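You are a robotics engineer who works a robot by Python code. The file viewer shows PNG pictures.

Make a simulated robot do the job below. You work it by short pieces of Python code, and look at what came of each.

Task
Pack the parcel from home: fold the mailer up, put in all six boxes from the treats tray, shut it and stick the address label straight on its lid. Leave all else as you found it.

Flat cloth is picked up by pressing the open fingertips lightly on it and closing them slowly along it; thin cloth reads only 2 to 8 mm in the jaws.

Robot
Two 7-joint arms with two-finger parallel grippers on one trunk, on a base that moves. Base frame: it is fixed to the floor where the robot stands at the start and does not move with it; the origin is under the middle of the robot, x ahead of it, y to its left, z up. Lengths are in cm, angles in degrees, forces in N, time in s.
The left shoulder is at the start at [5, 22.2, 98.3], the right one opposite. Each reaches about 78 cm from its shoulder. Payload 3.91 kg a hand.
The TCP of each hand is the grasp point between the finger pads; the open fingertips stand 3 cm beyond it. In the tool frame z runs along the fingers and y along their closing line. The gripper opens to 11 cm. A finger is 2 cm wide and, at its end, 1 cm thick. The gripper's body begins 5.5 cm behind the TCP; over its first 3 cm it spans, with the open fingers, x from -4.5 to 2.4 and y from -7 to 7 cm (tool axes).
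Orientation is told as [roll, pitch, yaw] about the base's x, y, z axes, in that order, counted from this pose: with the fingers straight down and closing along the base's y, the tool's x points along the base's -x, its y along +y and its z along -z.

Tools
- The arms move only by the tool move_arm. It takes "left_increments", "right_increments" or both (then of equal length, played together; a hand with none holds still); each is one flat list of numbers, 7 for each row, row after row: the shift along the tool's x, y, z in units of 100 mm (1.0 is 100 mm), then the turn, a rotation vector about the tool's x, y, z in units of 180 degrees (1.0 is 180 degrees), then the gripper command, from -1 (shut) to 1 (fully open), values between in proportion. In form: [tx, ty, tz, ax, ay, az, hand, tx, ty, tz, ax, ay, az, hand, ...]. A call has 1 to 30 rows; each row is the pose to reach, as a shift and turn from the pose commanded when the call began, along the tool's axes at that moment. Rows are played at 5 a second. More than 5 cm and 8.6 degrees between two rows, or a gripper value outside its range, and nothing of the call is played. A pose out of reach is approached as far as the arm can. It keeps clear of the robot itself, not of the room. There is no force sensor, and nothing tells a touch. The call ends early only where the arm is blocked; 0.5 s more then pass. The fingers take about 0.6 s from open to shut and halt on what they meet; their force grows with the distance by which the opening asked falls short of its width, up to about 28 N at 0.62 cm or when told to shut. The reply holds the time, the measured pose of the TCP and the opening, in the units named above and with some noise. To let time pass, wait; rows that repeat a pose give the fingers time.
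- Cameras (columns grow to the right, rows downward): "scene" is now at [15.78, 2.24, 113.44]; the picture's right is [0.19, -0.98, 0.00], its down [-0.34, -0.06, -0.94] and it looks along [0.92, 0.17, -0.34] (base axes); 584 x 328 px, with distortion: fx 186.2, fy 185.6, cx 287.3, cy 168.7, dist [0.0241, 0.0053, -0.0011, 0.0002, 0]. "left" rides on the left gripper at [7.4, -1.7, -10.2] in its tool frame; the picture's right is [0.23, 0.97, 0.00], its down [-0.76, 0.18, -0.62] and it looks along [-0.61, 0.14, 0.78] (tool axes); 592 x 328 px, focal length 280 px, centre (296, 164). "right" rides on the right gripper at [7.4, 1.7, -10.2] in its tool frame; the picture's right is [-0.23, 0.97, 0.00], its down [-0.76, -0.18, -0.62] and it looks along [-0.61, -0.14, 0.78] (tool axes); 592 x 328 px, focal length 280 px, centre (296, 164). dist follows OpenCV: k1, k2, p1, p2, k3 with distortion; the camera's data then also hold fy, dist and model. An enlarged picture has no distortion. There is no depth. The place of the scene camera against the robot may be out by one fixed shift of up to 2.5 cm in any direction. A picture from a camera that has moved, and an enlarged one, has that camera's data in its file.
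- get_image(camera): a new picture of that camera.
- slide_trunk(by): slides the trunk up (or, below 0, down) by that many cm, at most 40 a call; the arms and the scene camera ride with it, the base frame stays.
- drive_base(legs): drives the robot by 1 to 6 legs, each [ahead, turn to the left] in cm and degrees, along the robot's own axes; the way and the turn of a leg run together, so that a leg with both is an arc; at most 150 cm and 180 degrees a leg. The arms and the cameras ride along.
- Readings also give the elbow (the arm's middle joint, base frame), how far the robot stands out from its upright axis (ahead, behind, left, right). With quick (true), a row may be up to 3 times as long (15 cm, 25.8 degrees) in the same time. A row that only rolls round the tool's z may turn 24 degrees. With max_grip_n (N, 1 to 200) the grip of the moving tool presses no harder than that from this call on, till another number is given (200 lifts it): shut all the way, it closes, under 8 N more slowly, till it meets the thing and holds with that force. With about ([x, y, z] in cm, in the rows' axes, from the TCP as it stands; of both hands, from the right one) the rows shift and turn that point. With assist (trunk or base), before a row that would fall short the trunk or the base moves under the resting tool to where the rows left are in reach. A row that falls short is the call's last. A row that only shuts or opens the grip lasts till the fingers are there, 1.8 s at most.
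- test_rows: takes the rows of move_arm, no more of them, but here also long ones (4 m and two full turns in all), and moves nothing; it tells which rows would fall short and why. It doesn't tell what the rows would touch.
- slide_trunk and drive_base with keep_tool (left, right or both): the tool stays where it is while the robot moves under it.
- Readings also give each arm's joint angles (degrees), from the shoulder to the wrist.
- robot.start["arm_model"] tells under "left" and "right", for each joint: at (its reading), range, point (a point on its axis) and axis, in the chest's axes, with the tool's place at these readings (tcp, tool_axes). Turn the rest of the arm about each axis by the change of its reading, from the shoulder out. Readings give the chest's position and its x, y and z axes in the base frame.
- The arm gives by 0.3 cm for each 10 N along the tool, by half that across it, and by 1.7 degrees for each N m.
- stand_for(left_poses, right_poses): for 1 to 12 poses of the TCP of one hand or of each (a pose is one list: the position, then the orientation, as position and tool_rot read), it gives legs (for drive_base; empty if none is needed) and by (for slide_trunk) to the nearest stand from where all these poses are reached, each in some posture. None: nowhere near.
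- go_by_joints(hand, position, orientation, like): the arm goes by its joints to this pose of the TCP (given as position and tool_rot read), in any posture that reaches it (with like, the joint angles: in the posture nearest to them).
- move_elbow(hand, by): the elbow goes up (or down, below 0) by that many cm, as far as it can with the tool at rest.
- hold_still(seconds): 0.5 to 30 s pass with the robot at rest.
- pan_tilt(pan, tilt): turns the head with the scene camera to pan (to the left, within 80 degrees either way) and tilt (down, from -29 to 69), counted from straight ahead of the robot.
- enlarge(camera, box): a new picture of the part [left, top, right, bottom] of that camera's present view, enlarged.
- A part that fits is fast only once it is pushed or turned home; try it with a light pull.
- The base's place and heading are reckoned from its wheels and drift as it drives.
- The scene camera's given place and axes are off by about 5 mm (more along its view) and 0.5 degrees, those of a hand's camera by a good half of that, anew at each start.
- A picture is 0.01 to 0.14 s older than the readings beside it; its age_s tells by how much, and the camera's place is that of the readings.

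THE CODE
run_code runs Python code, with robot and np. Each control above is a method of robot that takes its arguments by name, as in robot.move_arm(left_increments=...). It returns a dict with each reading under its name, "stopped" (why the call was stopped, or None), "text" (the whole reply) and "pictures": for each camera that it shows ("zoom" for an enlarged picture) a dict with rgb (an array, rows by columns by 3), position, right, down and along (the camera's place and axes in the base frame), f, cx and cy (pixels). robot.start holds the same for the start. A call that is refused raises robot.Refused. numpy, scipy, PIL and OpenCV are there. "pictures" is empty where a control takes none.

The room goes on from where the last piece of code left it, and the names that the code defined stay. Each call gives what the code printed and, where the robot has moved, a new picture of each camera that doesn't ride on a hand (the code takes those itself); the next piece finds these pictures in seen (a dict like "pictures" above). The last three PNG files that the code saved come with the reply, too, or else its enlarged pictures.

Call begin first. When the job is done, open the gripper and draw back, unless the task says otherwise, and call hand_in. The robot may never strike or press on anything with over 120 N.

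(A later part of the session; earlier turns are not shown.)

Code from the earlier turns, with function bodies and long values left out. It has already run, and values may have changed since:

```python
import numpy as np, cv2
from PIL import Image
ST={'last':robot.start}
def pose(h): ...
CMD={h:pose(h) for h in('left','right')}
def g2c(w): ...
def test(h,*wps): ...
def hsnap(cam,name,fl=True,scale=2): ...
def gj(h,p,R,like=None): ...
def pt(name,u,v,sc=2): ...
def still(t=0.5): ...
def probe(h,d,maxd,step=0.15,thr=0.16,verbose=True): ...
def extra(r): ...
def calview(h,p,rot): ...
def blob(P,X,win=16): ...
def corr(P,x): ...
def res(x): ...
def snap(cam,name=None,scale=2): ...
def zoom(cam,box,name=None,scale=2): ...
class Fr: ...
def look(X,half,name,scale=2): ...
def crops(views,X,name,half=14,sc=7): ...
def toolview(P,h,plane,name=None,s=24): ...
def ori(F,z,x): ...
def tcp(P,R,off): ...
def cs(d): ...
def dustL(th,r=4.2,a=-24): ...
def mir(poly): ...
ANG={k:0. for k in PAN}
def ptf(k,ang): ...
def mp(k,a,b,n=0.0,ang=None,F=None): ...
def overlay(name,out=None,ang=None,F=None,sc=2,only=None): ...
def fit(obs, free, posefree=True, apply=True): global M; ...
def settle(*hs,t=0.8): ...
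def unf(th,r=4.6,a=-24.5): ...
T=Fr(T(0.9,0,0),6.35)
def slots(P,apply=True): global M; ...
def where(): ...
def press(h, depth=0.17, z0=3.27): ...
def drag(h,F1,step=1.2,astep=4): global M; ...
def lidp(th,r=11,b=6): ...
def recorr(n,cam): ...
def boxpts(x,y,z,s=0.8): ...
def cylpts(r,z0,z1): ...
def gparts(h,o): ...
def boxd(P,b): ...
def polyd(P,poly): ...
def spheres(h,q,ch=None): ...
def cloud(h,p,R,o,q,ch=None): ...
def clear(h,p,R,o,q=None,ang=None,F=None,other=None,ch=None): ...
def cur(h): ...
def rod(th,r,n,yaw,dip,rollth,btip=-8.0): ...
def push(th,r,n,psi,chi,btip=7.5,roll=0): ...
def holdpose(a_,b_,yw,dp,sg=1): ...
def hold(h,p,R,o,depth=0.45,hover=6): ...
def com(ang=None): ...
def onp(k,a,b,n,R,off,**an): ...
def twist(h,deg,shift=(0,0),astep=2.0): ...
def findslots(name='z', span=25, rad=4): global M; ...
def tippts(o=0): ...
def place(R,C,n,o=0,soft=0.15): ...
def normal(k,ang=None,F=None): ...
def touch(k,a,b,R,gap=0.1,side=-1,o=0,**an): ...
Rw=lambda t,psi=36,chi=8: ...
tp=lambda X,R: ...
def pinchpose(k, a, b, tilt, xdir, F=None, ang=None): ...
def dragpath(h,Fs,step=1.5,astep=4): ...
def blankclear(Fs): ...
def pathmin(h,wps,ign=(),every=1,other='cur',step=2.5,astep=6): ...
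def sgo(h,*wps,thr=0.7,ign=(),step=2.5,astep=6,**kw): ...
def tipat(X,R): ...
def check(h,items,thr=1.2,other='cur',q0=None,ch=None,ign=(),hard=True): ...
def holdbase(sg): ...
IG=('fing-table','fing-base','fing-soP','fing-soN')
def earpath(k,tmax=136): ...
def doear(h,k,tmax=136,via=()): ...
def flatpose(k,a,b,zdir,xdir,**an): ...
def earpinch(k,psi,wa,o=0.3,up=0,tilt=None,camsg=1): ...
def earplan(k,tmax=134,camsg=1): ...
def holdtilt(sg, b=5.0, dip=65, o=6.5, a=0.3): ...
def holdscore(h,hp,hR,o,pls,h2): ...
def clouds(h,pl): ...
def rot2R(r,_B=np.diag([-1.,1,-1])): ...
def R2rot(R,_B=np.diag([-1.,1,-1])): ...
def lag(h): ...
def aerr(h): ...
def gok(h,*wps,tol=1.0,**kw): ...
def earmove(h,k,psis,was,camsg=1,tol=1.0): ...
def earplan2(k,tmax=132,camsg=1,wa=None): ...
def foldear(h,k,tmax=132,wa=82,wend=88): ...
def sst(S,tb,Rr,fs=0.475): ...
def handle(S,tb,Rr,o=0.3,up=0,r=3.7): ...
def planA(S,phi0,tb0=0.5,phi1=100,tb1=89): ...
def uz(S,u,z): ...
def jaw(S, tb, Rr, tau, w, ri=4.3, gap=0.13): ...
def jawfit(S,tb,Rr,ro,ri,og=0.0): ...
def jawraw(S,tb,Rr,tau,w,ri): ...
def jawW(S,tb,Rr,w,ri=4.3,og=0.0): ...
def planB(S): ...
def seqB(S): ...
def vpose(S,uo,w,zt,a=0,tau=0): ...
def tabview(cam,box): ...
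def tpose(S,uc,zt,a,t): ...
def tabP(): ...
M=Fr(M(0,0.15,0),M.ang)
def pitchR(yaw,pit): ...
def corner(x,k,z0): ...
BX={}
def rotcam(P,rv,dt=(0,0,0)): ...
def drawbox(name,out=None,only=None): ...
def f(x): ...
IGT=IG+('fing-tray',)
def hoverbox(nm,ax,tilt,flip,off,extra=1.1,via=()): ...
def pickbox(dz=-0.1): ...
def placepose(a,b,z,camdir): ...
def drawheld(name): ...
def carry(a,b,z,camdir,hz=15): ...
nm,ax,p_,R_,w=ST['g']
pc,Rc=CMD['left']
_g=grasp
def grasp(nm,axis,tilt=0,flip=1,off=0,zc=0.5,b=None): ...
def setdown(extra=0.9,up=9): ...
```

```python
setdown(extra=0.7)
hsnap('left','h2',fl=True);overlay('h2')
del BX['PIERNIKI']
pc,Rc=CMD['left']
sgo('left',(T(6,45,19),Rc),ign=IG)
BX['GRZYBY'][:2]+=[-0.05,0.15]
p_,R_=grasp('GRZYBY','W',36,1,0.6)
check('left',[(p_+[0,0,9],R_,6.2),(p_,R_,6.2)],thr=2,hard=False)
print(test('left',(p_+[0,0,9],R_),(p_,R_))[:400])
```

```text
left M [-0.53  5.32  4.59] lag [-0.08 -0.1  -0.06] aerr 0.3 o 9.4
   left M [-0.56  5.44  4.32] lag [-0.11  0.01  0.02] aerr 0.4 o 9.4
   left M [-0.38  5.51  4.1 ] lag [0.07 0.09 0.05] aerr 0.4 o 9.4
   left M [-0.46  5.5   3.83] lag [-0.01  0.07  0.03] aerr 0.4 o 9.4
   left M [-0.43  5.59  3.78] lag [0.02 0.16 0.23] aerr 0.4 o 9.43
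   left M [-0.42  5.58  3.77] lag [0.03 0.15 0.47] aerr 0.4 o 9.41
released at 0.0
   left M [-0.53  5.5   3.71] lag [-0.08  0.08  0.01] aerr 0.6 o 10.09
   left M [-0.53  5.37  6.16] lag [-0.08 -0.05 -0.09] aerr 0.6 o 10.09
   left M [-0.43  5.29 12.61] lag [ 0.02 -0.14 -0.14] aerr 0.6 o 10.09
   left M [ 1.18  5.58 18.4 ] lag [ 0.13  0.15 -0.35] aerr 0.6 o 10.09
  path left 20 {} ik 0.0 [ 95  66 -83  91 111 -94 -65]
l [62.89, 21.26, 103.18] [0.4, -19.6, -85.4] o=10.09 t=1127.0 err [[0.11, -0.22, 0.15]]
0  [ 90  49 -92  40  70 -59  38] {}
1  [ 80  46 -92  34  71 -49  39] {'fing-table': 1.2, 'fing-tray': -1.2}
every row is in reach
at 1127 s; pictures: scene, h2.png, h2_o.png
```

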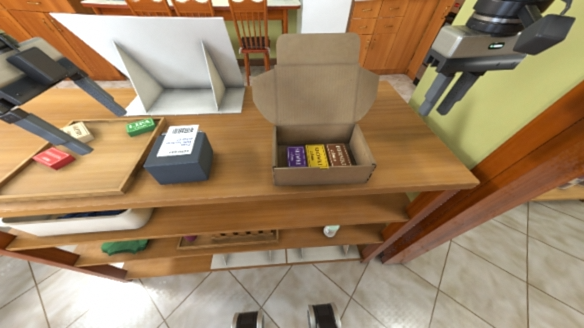

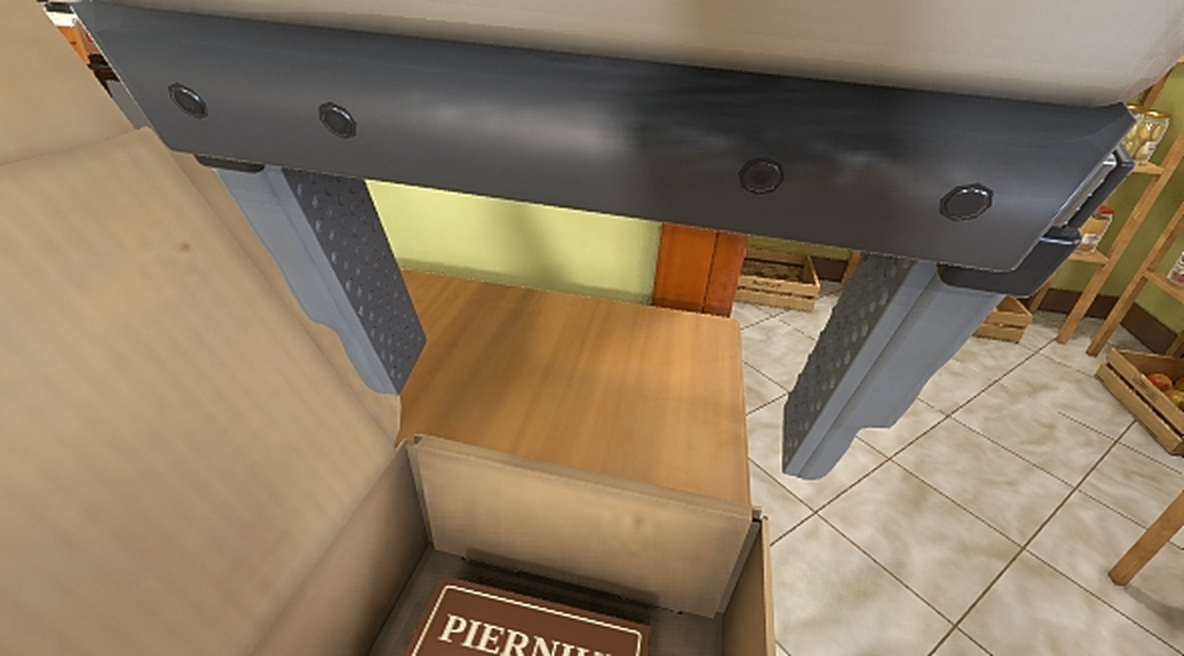

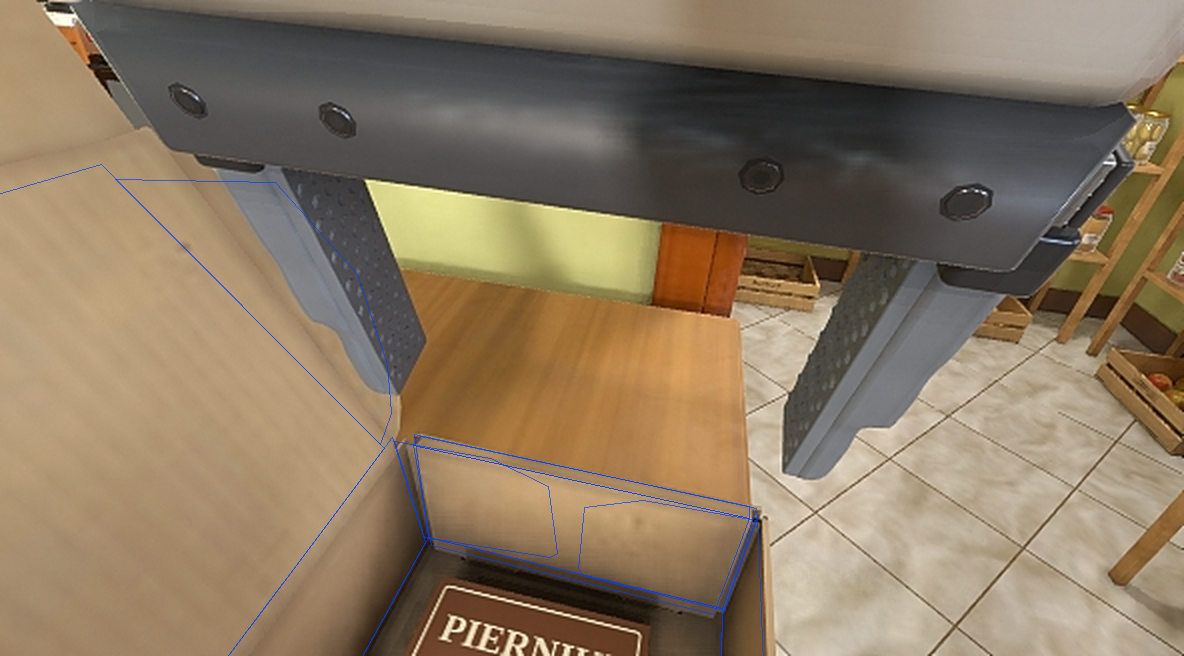

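```python
ANG['back']=86.3
hoverbox('GRZYBY','W',36,1,0.6,extra=1.3)
```

```text
path left 26 {} ik 0.0 [ 82  47 -91  37  70 -52  39]
l [77.58, 48.66, 90.86] [0.1, -36.3, 48.3] o=6.32 t=1132.7 err [[0.32, -0.01, -0.01]]
lag [ 0.3  -0.04 -0.01]
at 1133 s; pictures: scene, hl.png, hl_o.png
```

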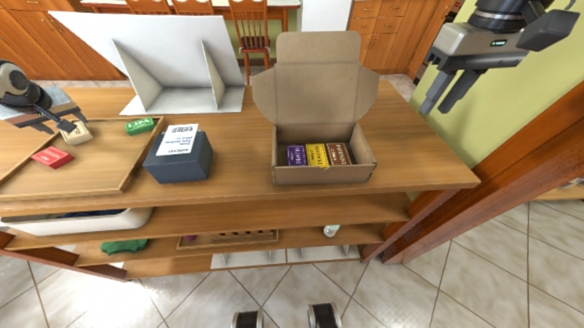

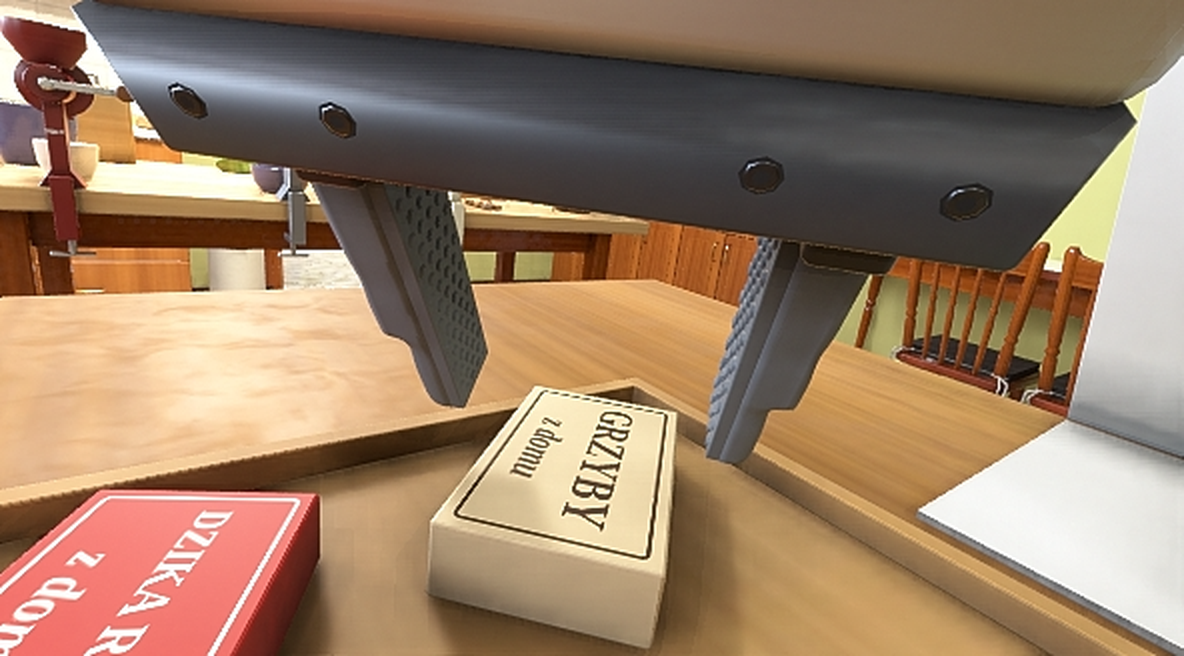

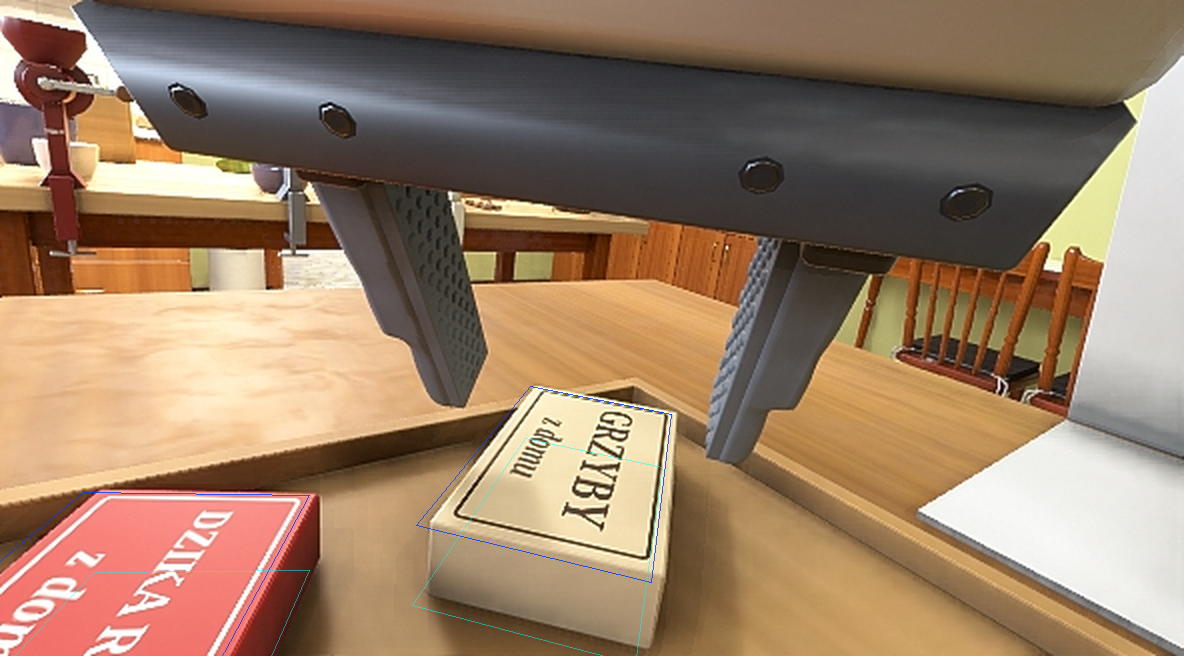

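```python
BX['GRZYBY'][:2]+=[0.2,-0.12];BX['GRZYBY'][3]=8.2
nm,ax,p_,R_,w=ST['g'];ST['g']=(nm,ax,*grasp(nm,ax,36,1,0.6),w)
pickbox()
pc,Rc=CMD['left']
sgo('left',(T(12,55,21),Rc),ign=IG)
carry(-0.9,0.1,2.2,[1,0,0])
```

```text
left M [-11.27 -69.11   4.24] lag [0.23 0.17 0.1 ] aerr 0.3 o 6.32
   left M [-11.27 -69.11   4.25] lag [0.23 0.17 0.11] aerr 0.3 o 5.13
opening 5.1 expected 5.01
   left M [-11.09 -69.24   5.77] lag [0.41 0.04 0.03] aerr 0.3 o 5.1
   left M [-11.15 -69.14  20.52] lag [0.34 0.14 0.28] aerr 0.3 o 5.1
  path left 8 {} ik 0.0 [103  68 -92 101  62 -88  73]
l [67.42, 32.21, 105.24] [0.1, -36.1, 48.1] o=5.1 t=1142.6 err [[-0.22, 0.13, 0.21]]
0  [ 85  -5 -99  85  49 -82  94] {}
  path left 21 {} ik 0.0 [ 96  -5 -95  87  61 -85  92]
l [69.67, -21.57, 98.12] [-0.1, -35.9, 4.4] o=5.1 t=1147.1 err [[-0.53, 0.04, 0.41]]
at 1148 s; pictures: scene, z1.png, z1_o.png, hl_o.png
```

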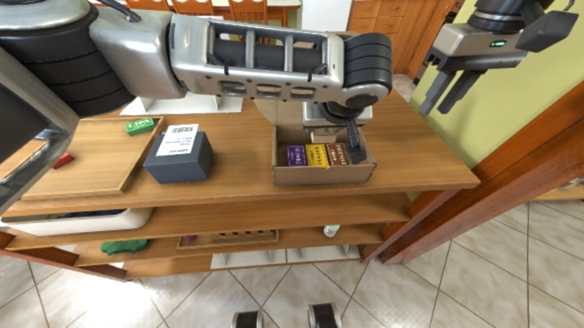

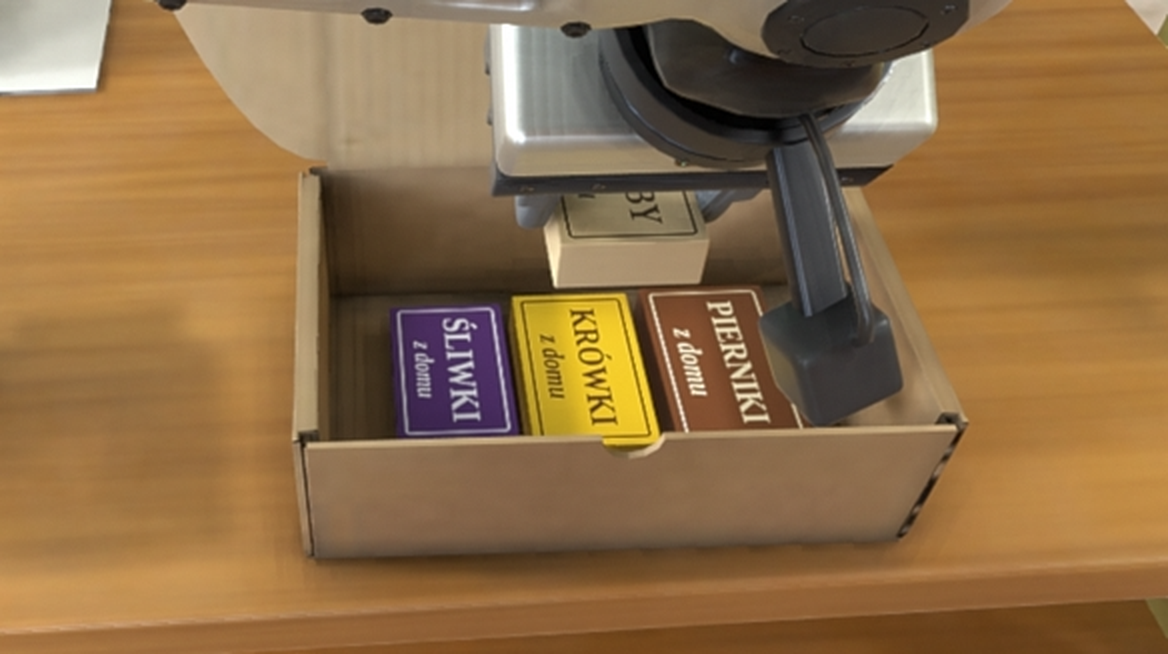

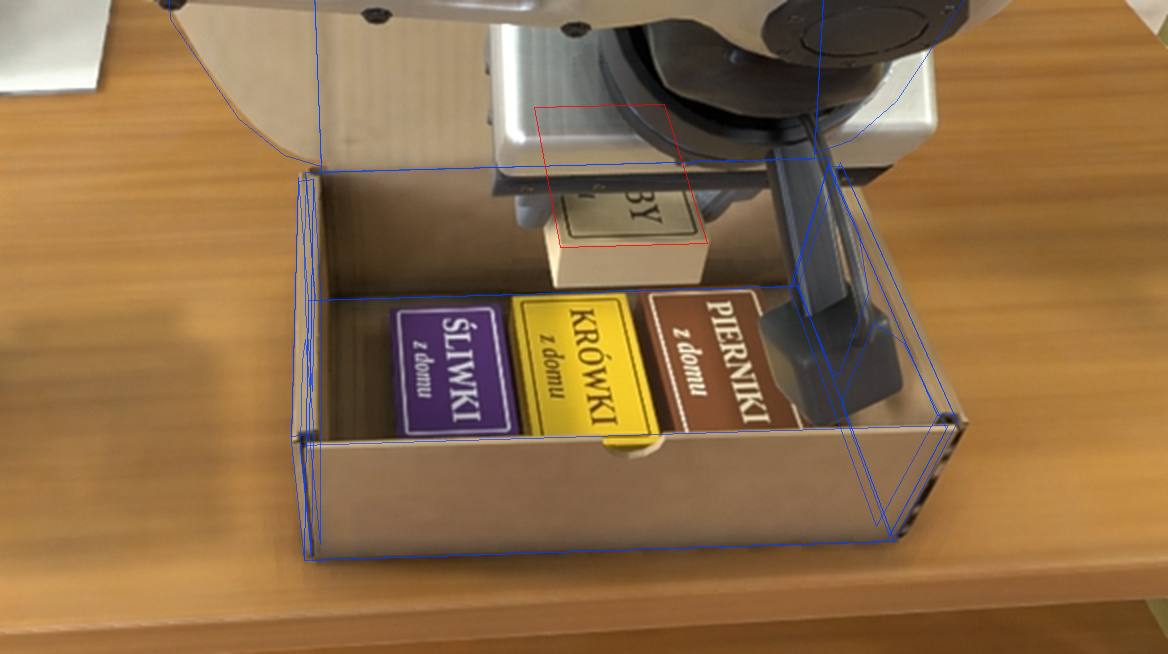

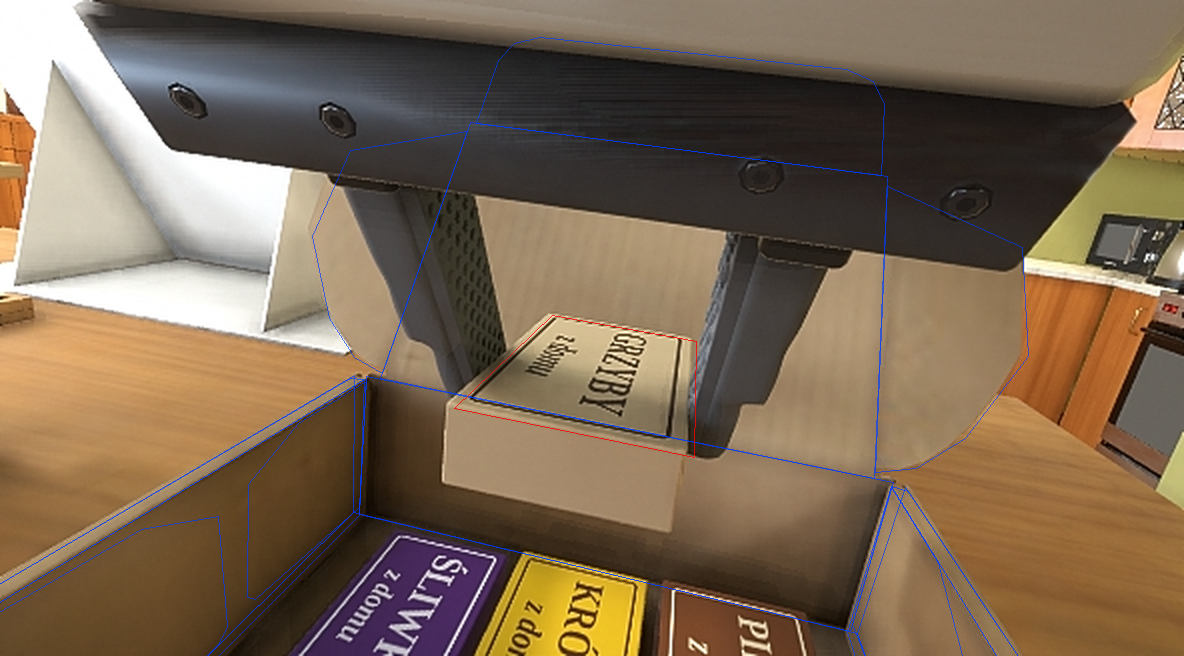

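```python
setdown(extra=0.9,up=8)
look(M(0,0,3),22,'z1')
del BX['GRZYBY']
pc,Rc=CMD['left']
BX['DZIKA'][:2]+=[0.05,-0.05]
hoverbox('DZIKA','W',18,1,0,extra=1.4,via=[(T(8,45,21),Rc)])
Image.open('z1.png').save('z1.png')
```

```text
left M [ 1.19 -0.04  6.51] lag [-0.13 -0.14 -0.07] aerr 0.2 o 5.1
   left M [1.42 0.23 6.23] lag [0.1  0.13 0.  ] aerr 0.4 o 5.1
   left M [1.51 0.05 5.98] lag [ 0.19 -0.05  0.  ] aerr 0.4 o 5.1
   left M [1.33 0.12 5.85] lag [0.01 0.02 0.12] aerr 0.4 o 5.1
   left M [1.34 0.12 5.83] lag [0.02 0.02 0.35] aerr 0.6 o 5.1
released at 0.15
   left M [1.29 0.14 5.62] lag [-0.04  0.04 -0.16] aerr 0.5 o 6.0
   left M [1.3  0.24 7.98] lag [-0.02  0.14 -0.2 ] aerr 0.5 o 6.0
   left M [ 1.16  0.16 13.46] lag [-0.17  0.06 -0.22] aerr 0.5 o 6.0
   left M [ 2.9   0.3  19.64] lag [ 0.08  0.2  -0.04] aerr 0.5 o 6.0
  path left 32 {} ik 0.0 [ 87  57 -94  49  78 -74  56]
l [68.14, 47.35, 91.16] [-0.1, -18.3, 68.7] o=5.84 t=1167.1 err [[-0.42, -0.17, 0.12]]
lag [-0.43 -0.09  0.11]
at 1168 s; pictures: scene, hl.png, hl_o.png, z1.png
```

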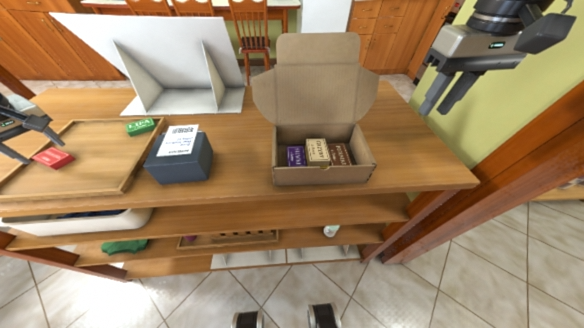

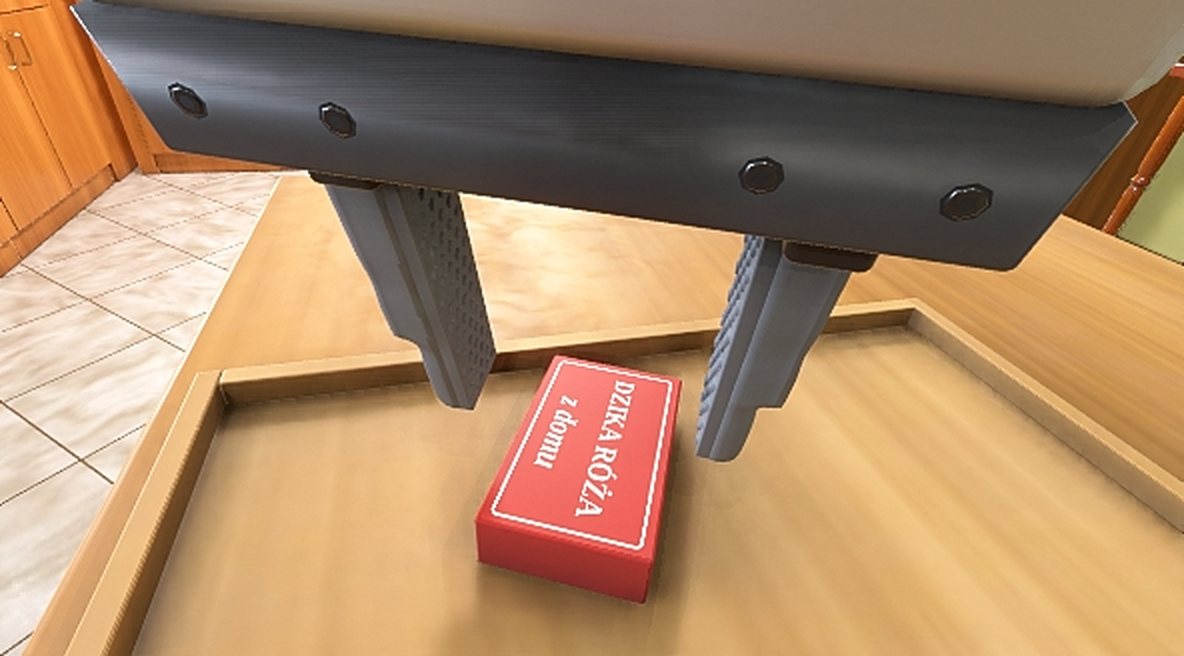

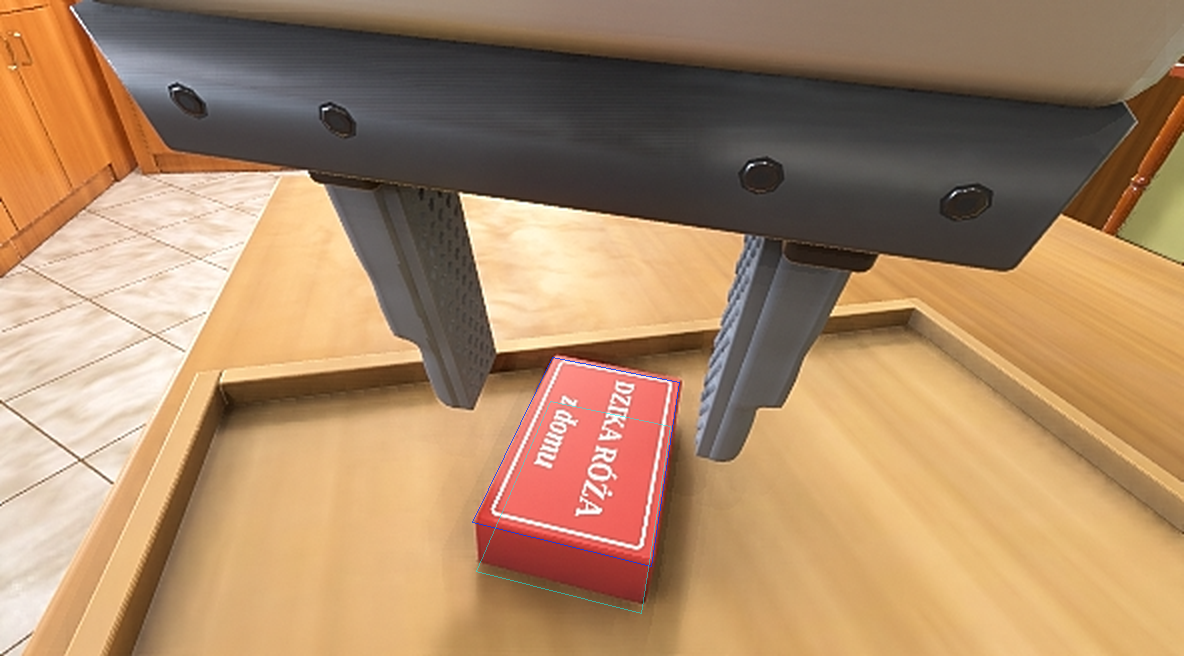

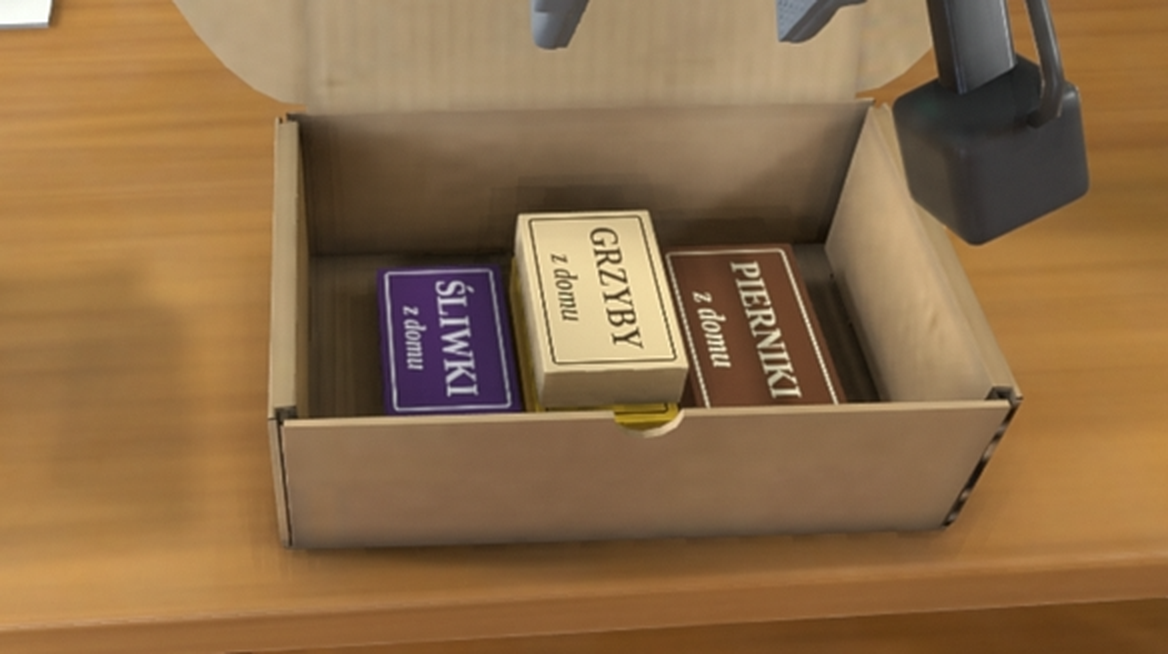

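```python
pickbox()
pc,Rc=CMD['left']
sgo('left',(T(9,55,21),Rc),ign=IG)
carry(-1.0,-6.25,2.2,[1,0,0])
```

```text
left M [ -2.72 -68.9    4.36] lag [-0.19  0.05  0.05] aerr 0.3 o 5.84
   left M [ -2.73 -68.87   4.36] lag [-0.2   0.08  0.05] aerr 0.3 o 4.41
opening 4.41 expected 4.35
   left M [ -2.82 -68.78   5.88] lag [-0.29  0.16 -0.03] aerr 0.3 o 4.41
   left M [ -2.59 -69.08  20.59] lag [-0.06 -0.14  0.18] aerr 0.3 o 4.41
  path left 7 {} ik 0.0 [ 105   64  -91   91   79 -101   85]
l [64.53, 31.83, 105.02] [-0.2, -18.0, 68.3] o=4.41 t=1176.1 err [[-0.13, 0.08, -0.01]]
0  [ 86   5 -95  82  69 -80  77] {'fing-efN': 0.8, 'fing-ebN': 0.8, 'fing-soN': 1.1, 'fing-spN': 0.4, 'fing-siN': 0.4}
  path left 19 {} ik 0.0 [ 95   5 -91  82  78 -85  75]
l [71.08, -15.17, 98.03] [0.1, -18.3, 4.0] o=4.41 t=1180.5 err [[-0.26, -0.02, 0.22]]
at 1181 s; pictures: scene, z1.png, z1_o.png, hl_o.png
```

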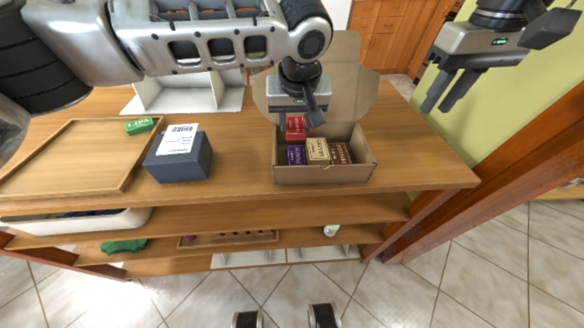

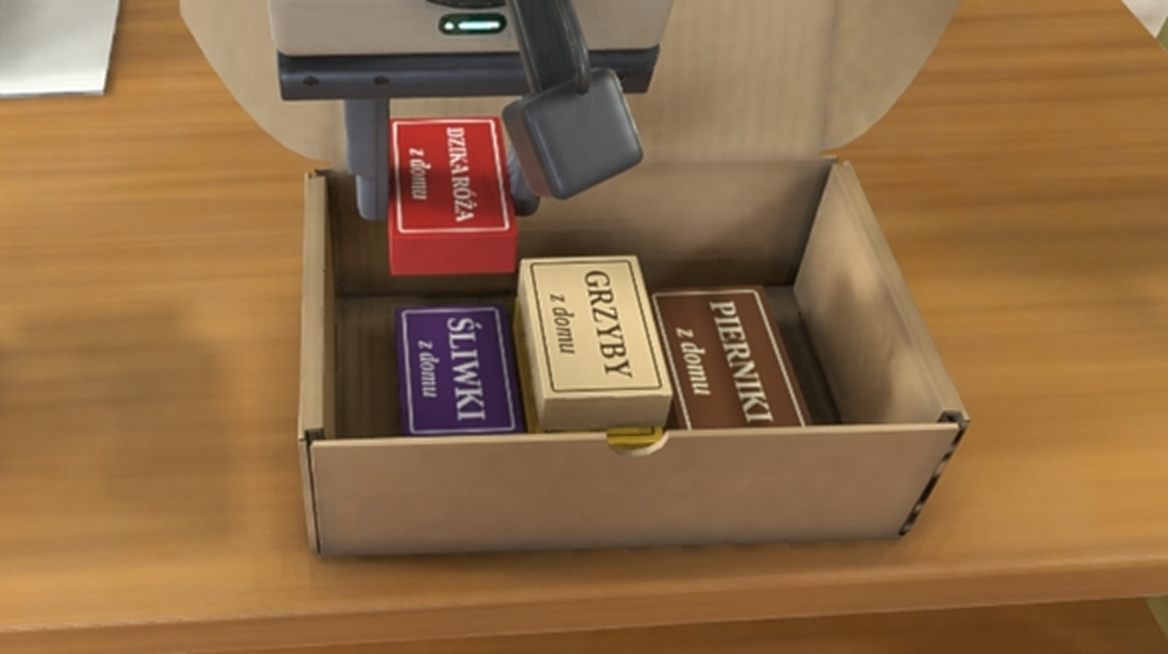

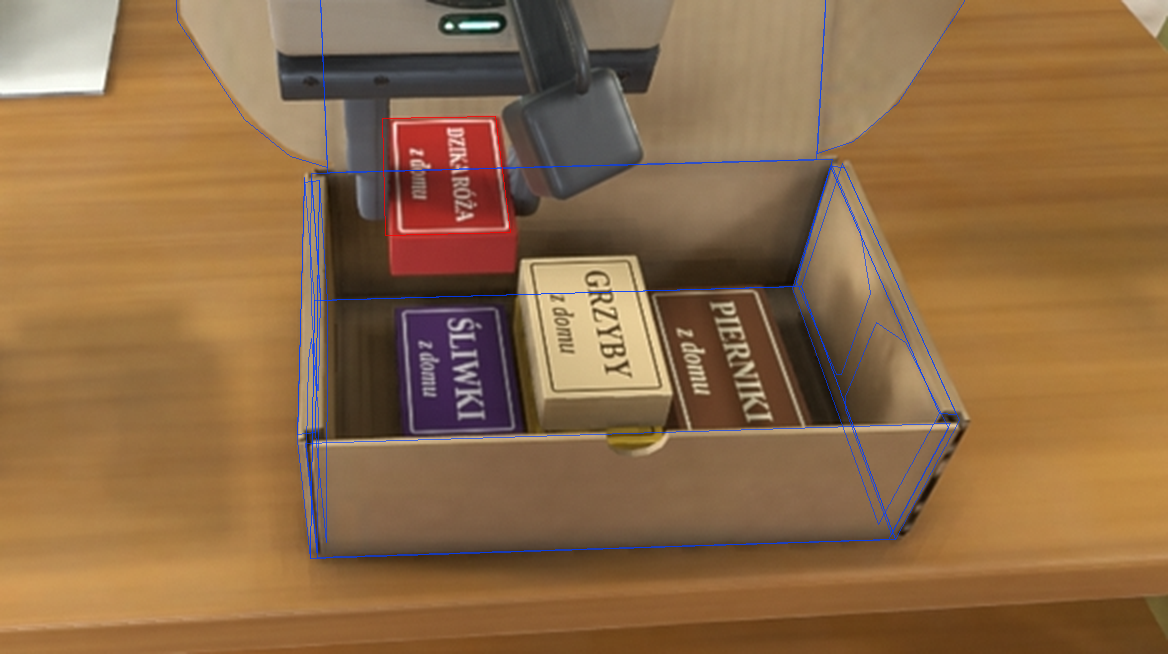

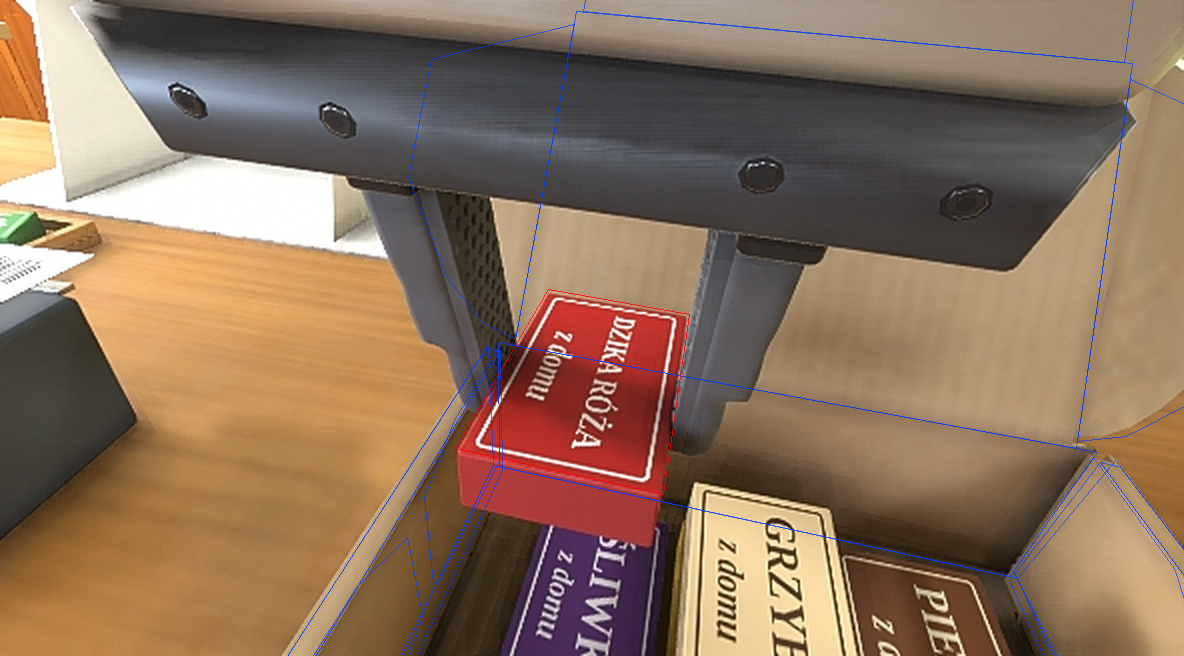

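```python
setdown(extra=0.6,up=8)
look(M(0,0,3),22,'z1')
del BX['DZIKA']
pc,Rc=CMD['left']
b=BX['LIPA'];_,Rg=grasp('LIPA','L',30,1,0)
pp=place(Rg,T(b[0],b[1],b[6]+b[5]),np.array([0,0,-1.]),3.5)
sgo('left',(T(8,45,21),Rc),(pp+[0,0,9],Rg,g2c(3.5)),(pp+[0,0,1.5],Rg),ign=IGT)
settle('left')
hsnap('left','hl',fl=True);drawbox('hl');Image.open('z1.png').save('z1.png')
```

```text
left M [-0.34 -6.3   6.64] lag [-0.01 -0.05 -0.04] aerr 0.1 o 4.41
   left M [-0.44 -6.31  6.12] lag [-0.11 -0.06 -0.21] aerr 0.2 o 4.41
   left M [-0.48 -6.3   5.82] lag [-0.15 -0.05 -0.26] aerr 0.1 o 4.41
   left M [-0.59 -6.31  5.66] lag [-0.26 -0.06 -0.17] aerr 0.1 o 4.41
released at -0.13
   left M [-0.54 -6.16  5.55] lag [-0.21  0.09 -0.23] aerr 0.3 o 5.01
   left M [-0.39 -6.2   8.16] lag [-0.06  0.05 -0.12] aerr 0.3 o 5.01
   left M [-0.29 -6.27 13.69] lag [ 0.04 -0.02 -0.09] aerr 0.4 o 5.01
   left M [ 1.11 -6.56 19.65] lag [-0.06 -0.31 -0.13] aerr 0.4 o 5.01
  path left 27 {} ik 0.0 [ 85  40 -91  49  69 -62  45]
l [82.22, 33.72, 90.9] [-0.2, -30.0, 36.5] o=3.52 t=1197.5 err [[-0.32, 0.23, -0.3]]
at 1198 s; pictures: scene, hl.png, hl_o.png, z1.png
```

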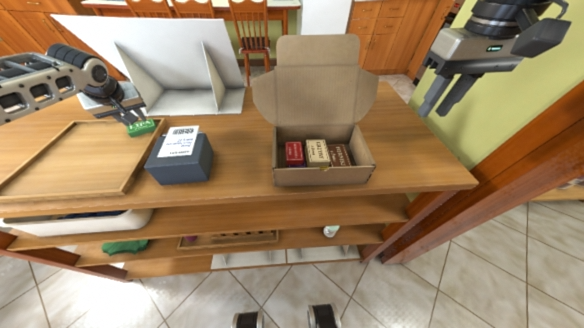

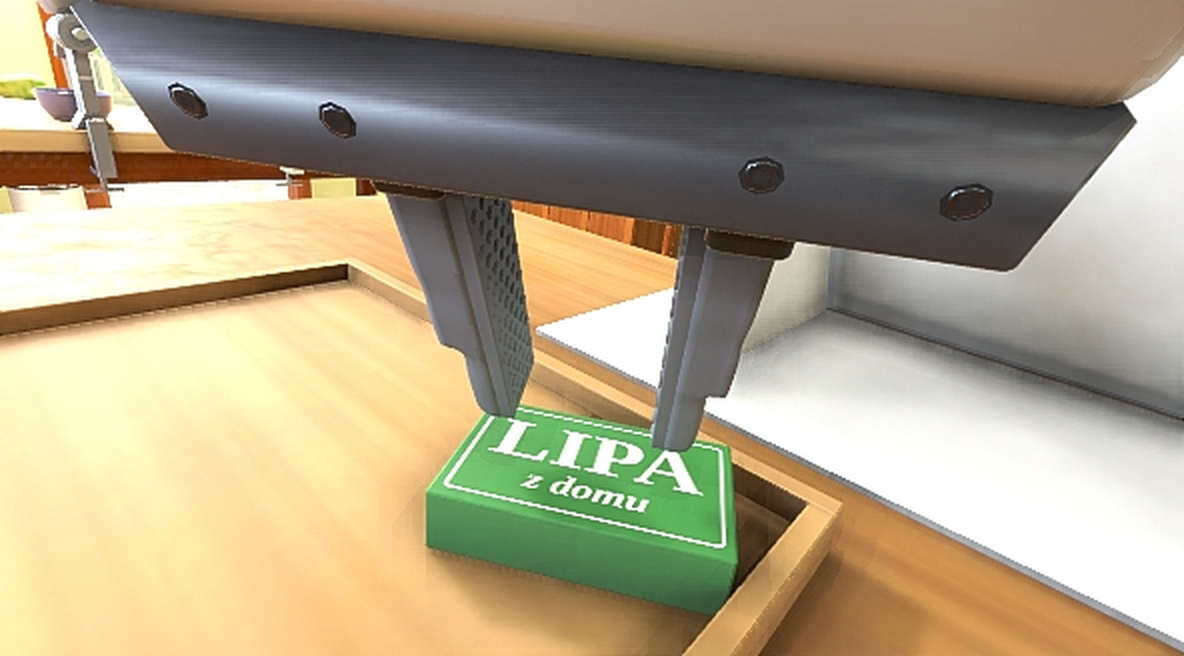

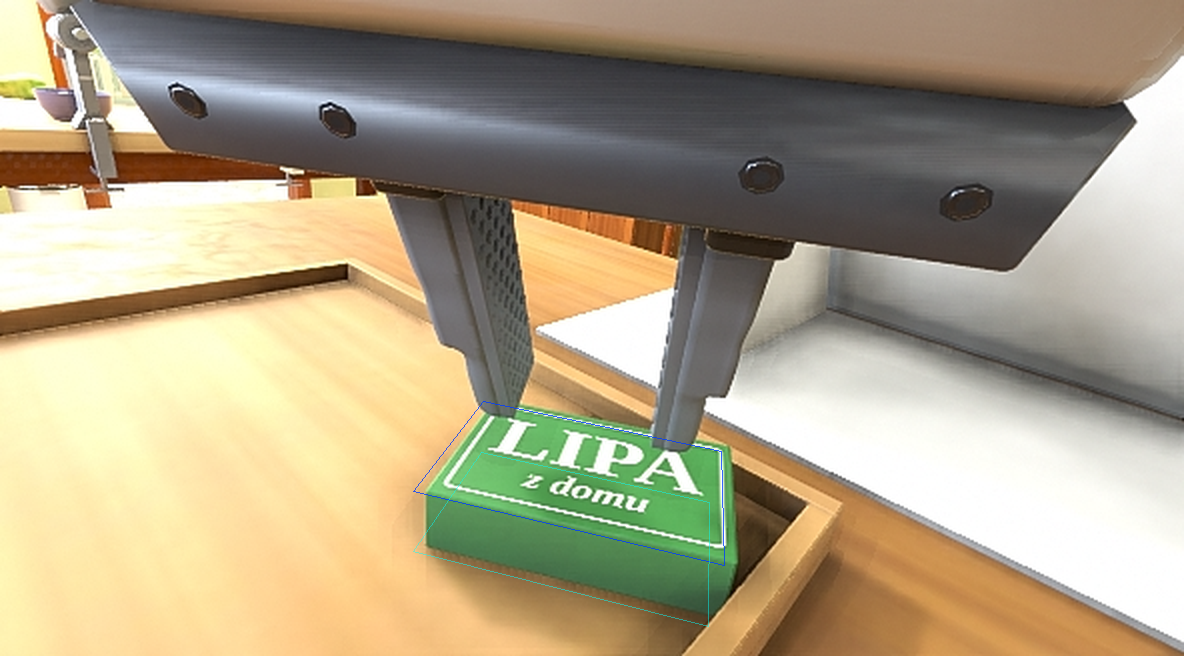

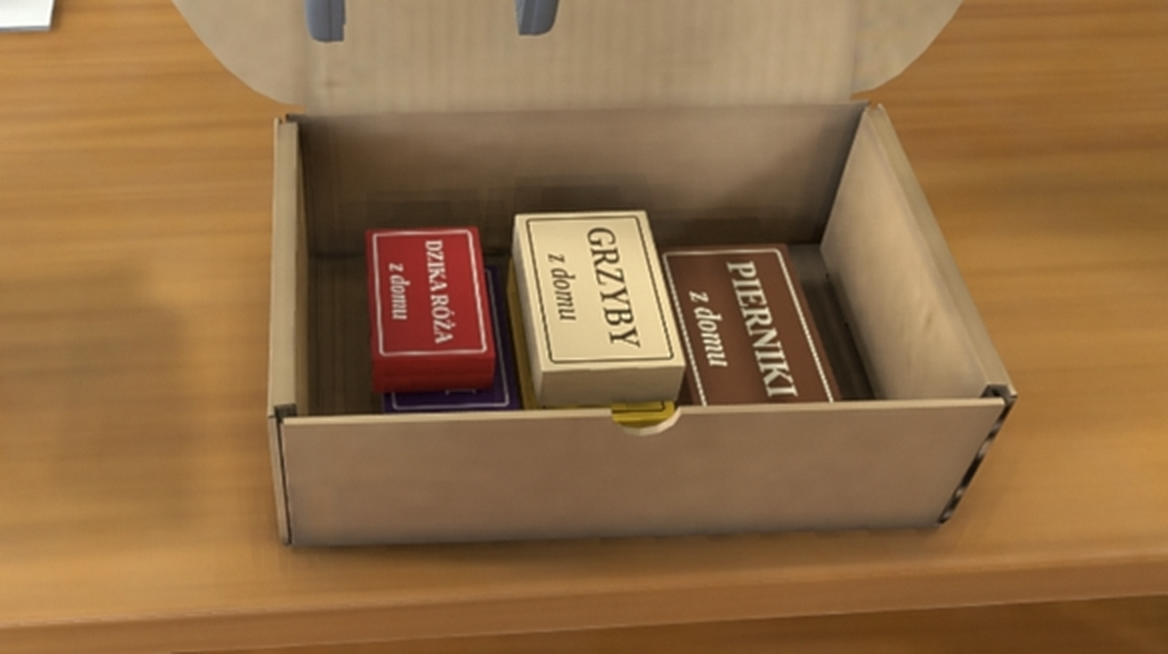

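```python
pp=pp+T.R@np.array([0.25,-0.1,0])
gok('left',(pp+[0,0,0.6],Rg),step=0.6);settle('left')
zp=None
for dz in (0.3,0.1,-0.1,-0.3,-0.5):
    gok('left',(pp+[0,0,dz],Rg,None,2));still()
    z=pose('left')[0][2]-pp[2];print(dz,round(z,2))
    if zp is not None and zp-z<0.07 and lag('left')[2]>0.12: break
    zp=z
d=T.R@np.array([-3,5,0.])
gok('left',(pp+[0,0,dz]+d,Rg),step=0.5);still()
gok('left',(pp+[0,0,3]+d,Rg),step=1);settle('left')
BX['LIPA'][:2]+=[0.25-3,-0.1+5]
hsnap('left','hl',fl=True);drawbox('hl')
look(T(16,60,2),26,'z2')
```

```text
left M [-15.93 -53.51   6.11] lag [-0.32  0.25 -0.16] aerr 0.2 o 3.52
   left M [-15.41 -53.76   5.97] lag [ 0.19 -0.01 -0.  ] aerr 0.2 o 3.52
0.3 0.29
   left M [-15.32 -53.67   5.68] lag [ 0.29  0.09 -0.09] aerr 0.3 o 3.52
0.1 0.01
   left M [-15.44 -53.8    5.64] lag [ 0.17 -0.04  0.07] aerr 0.4 o 3.52
-0.1 -0.04
   left M [-15.43 -53.79   5.62] lag [ 0.18 -0.04  0.25] aerr 0.3 o 3.52
-0.3 -0.06
   left M [-12.47 -58.62   5.63] lag [-0.02  0.04  0.26] aerr 0.3 o 3.53
   left M [-12.5  -58.55   8.97] lag [-0.05  0.11  0.3 ] aerr 0.3 o 3.53
at 1210 s; pictures: scene, hl.png, hl_o.png, z2.png
```

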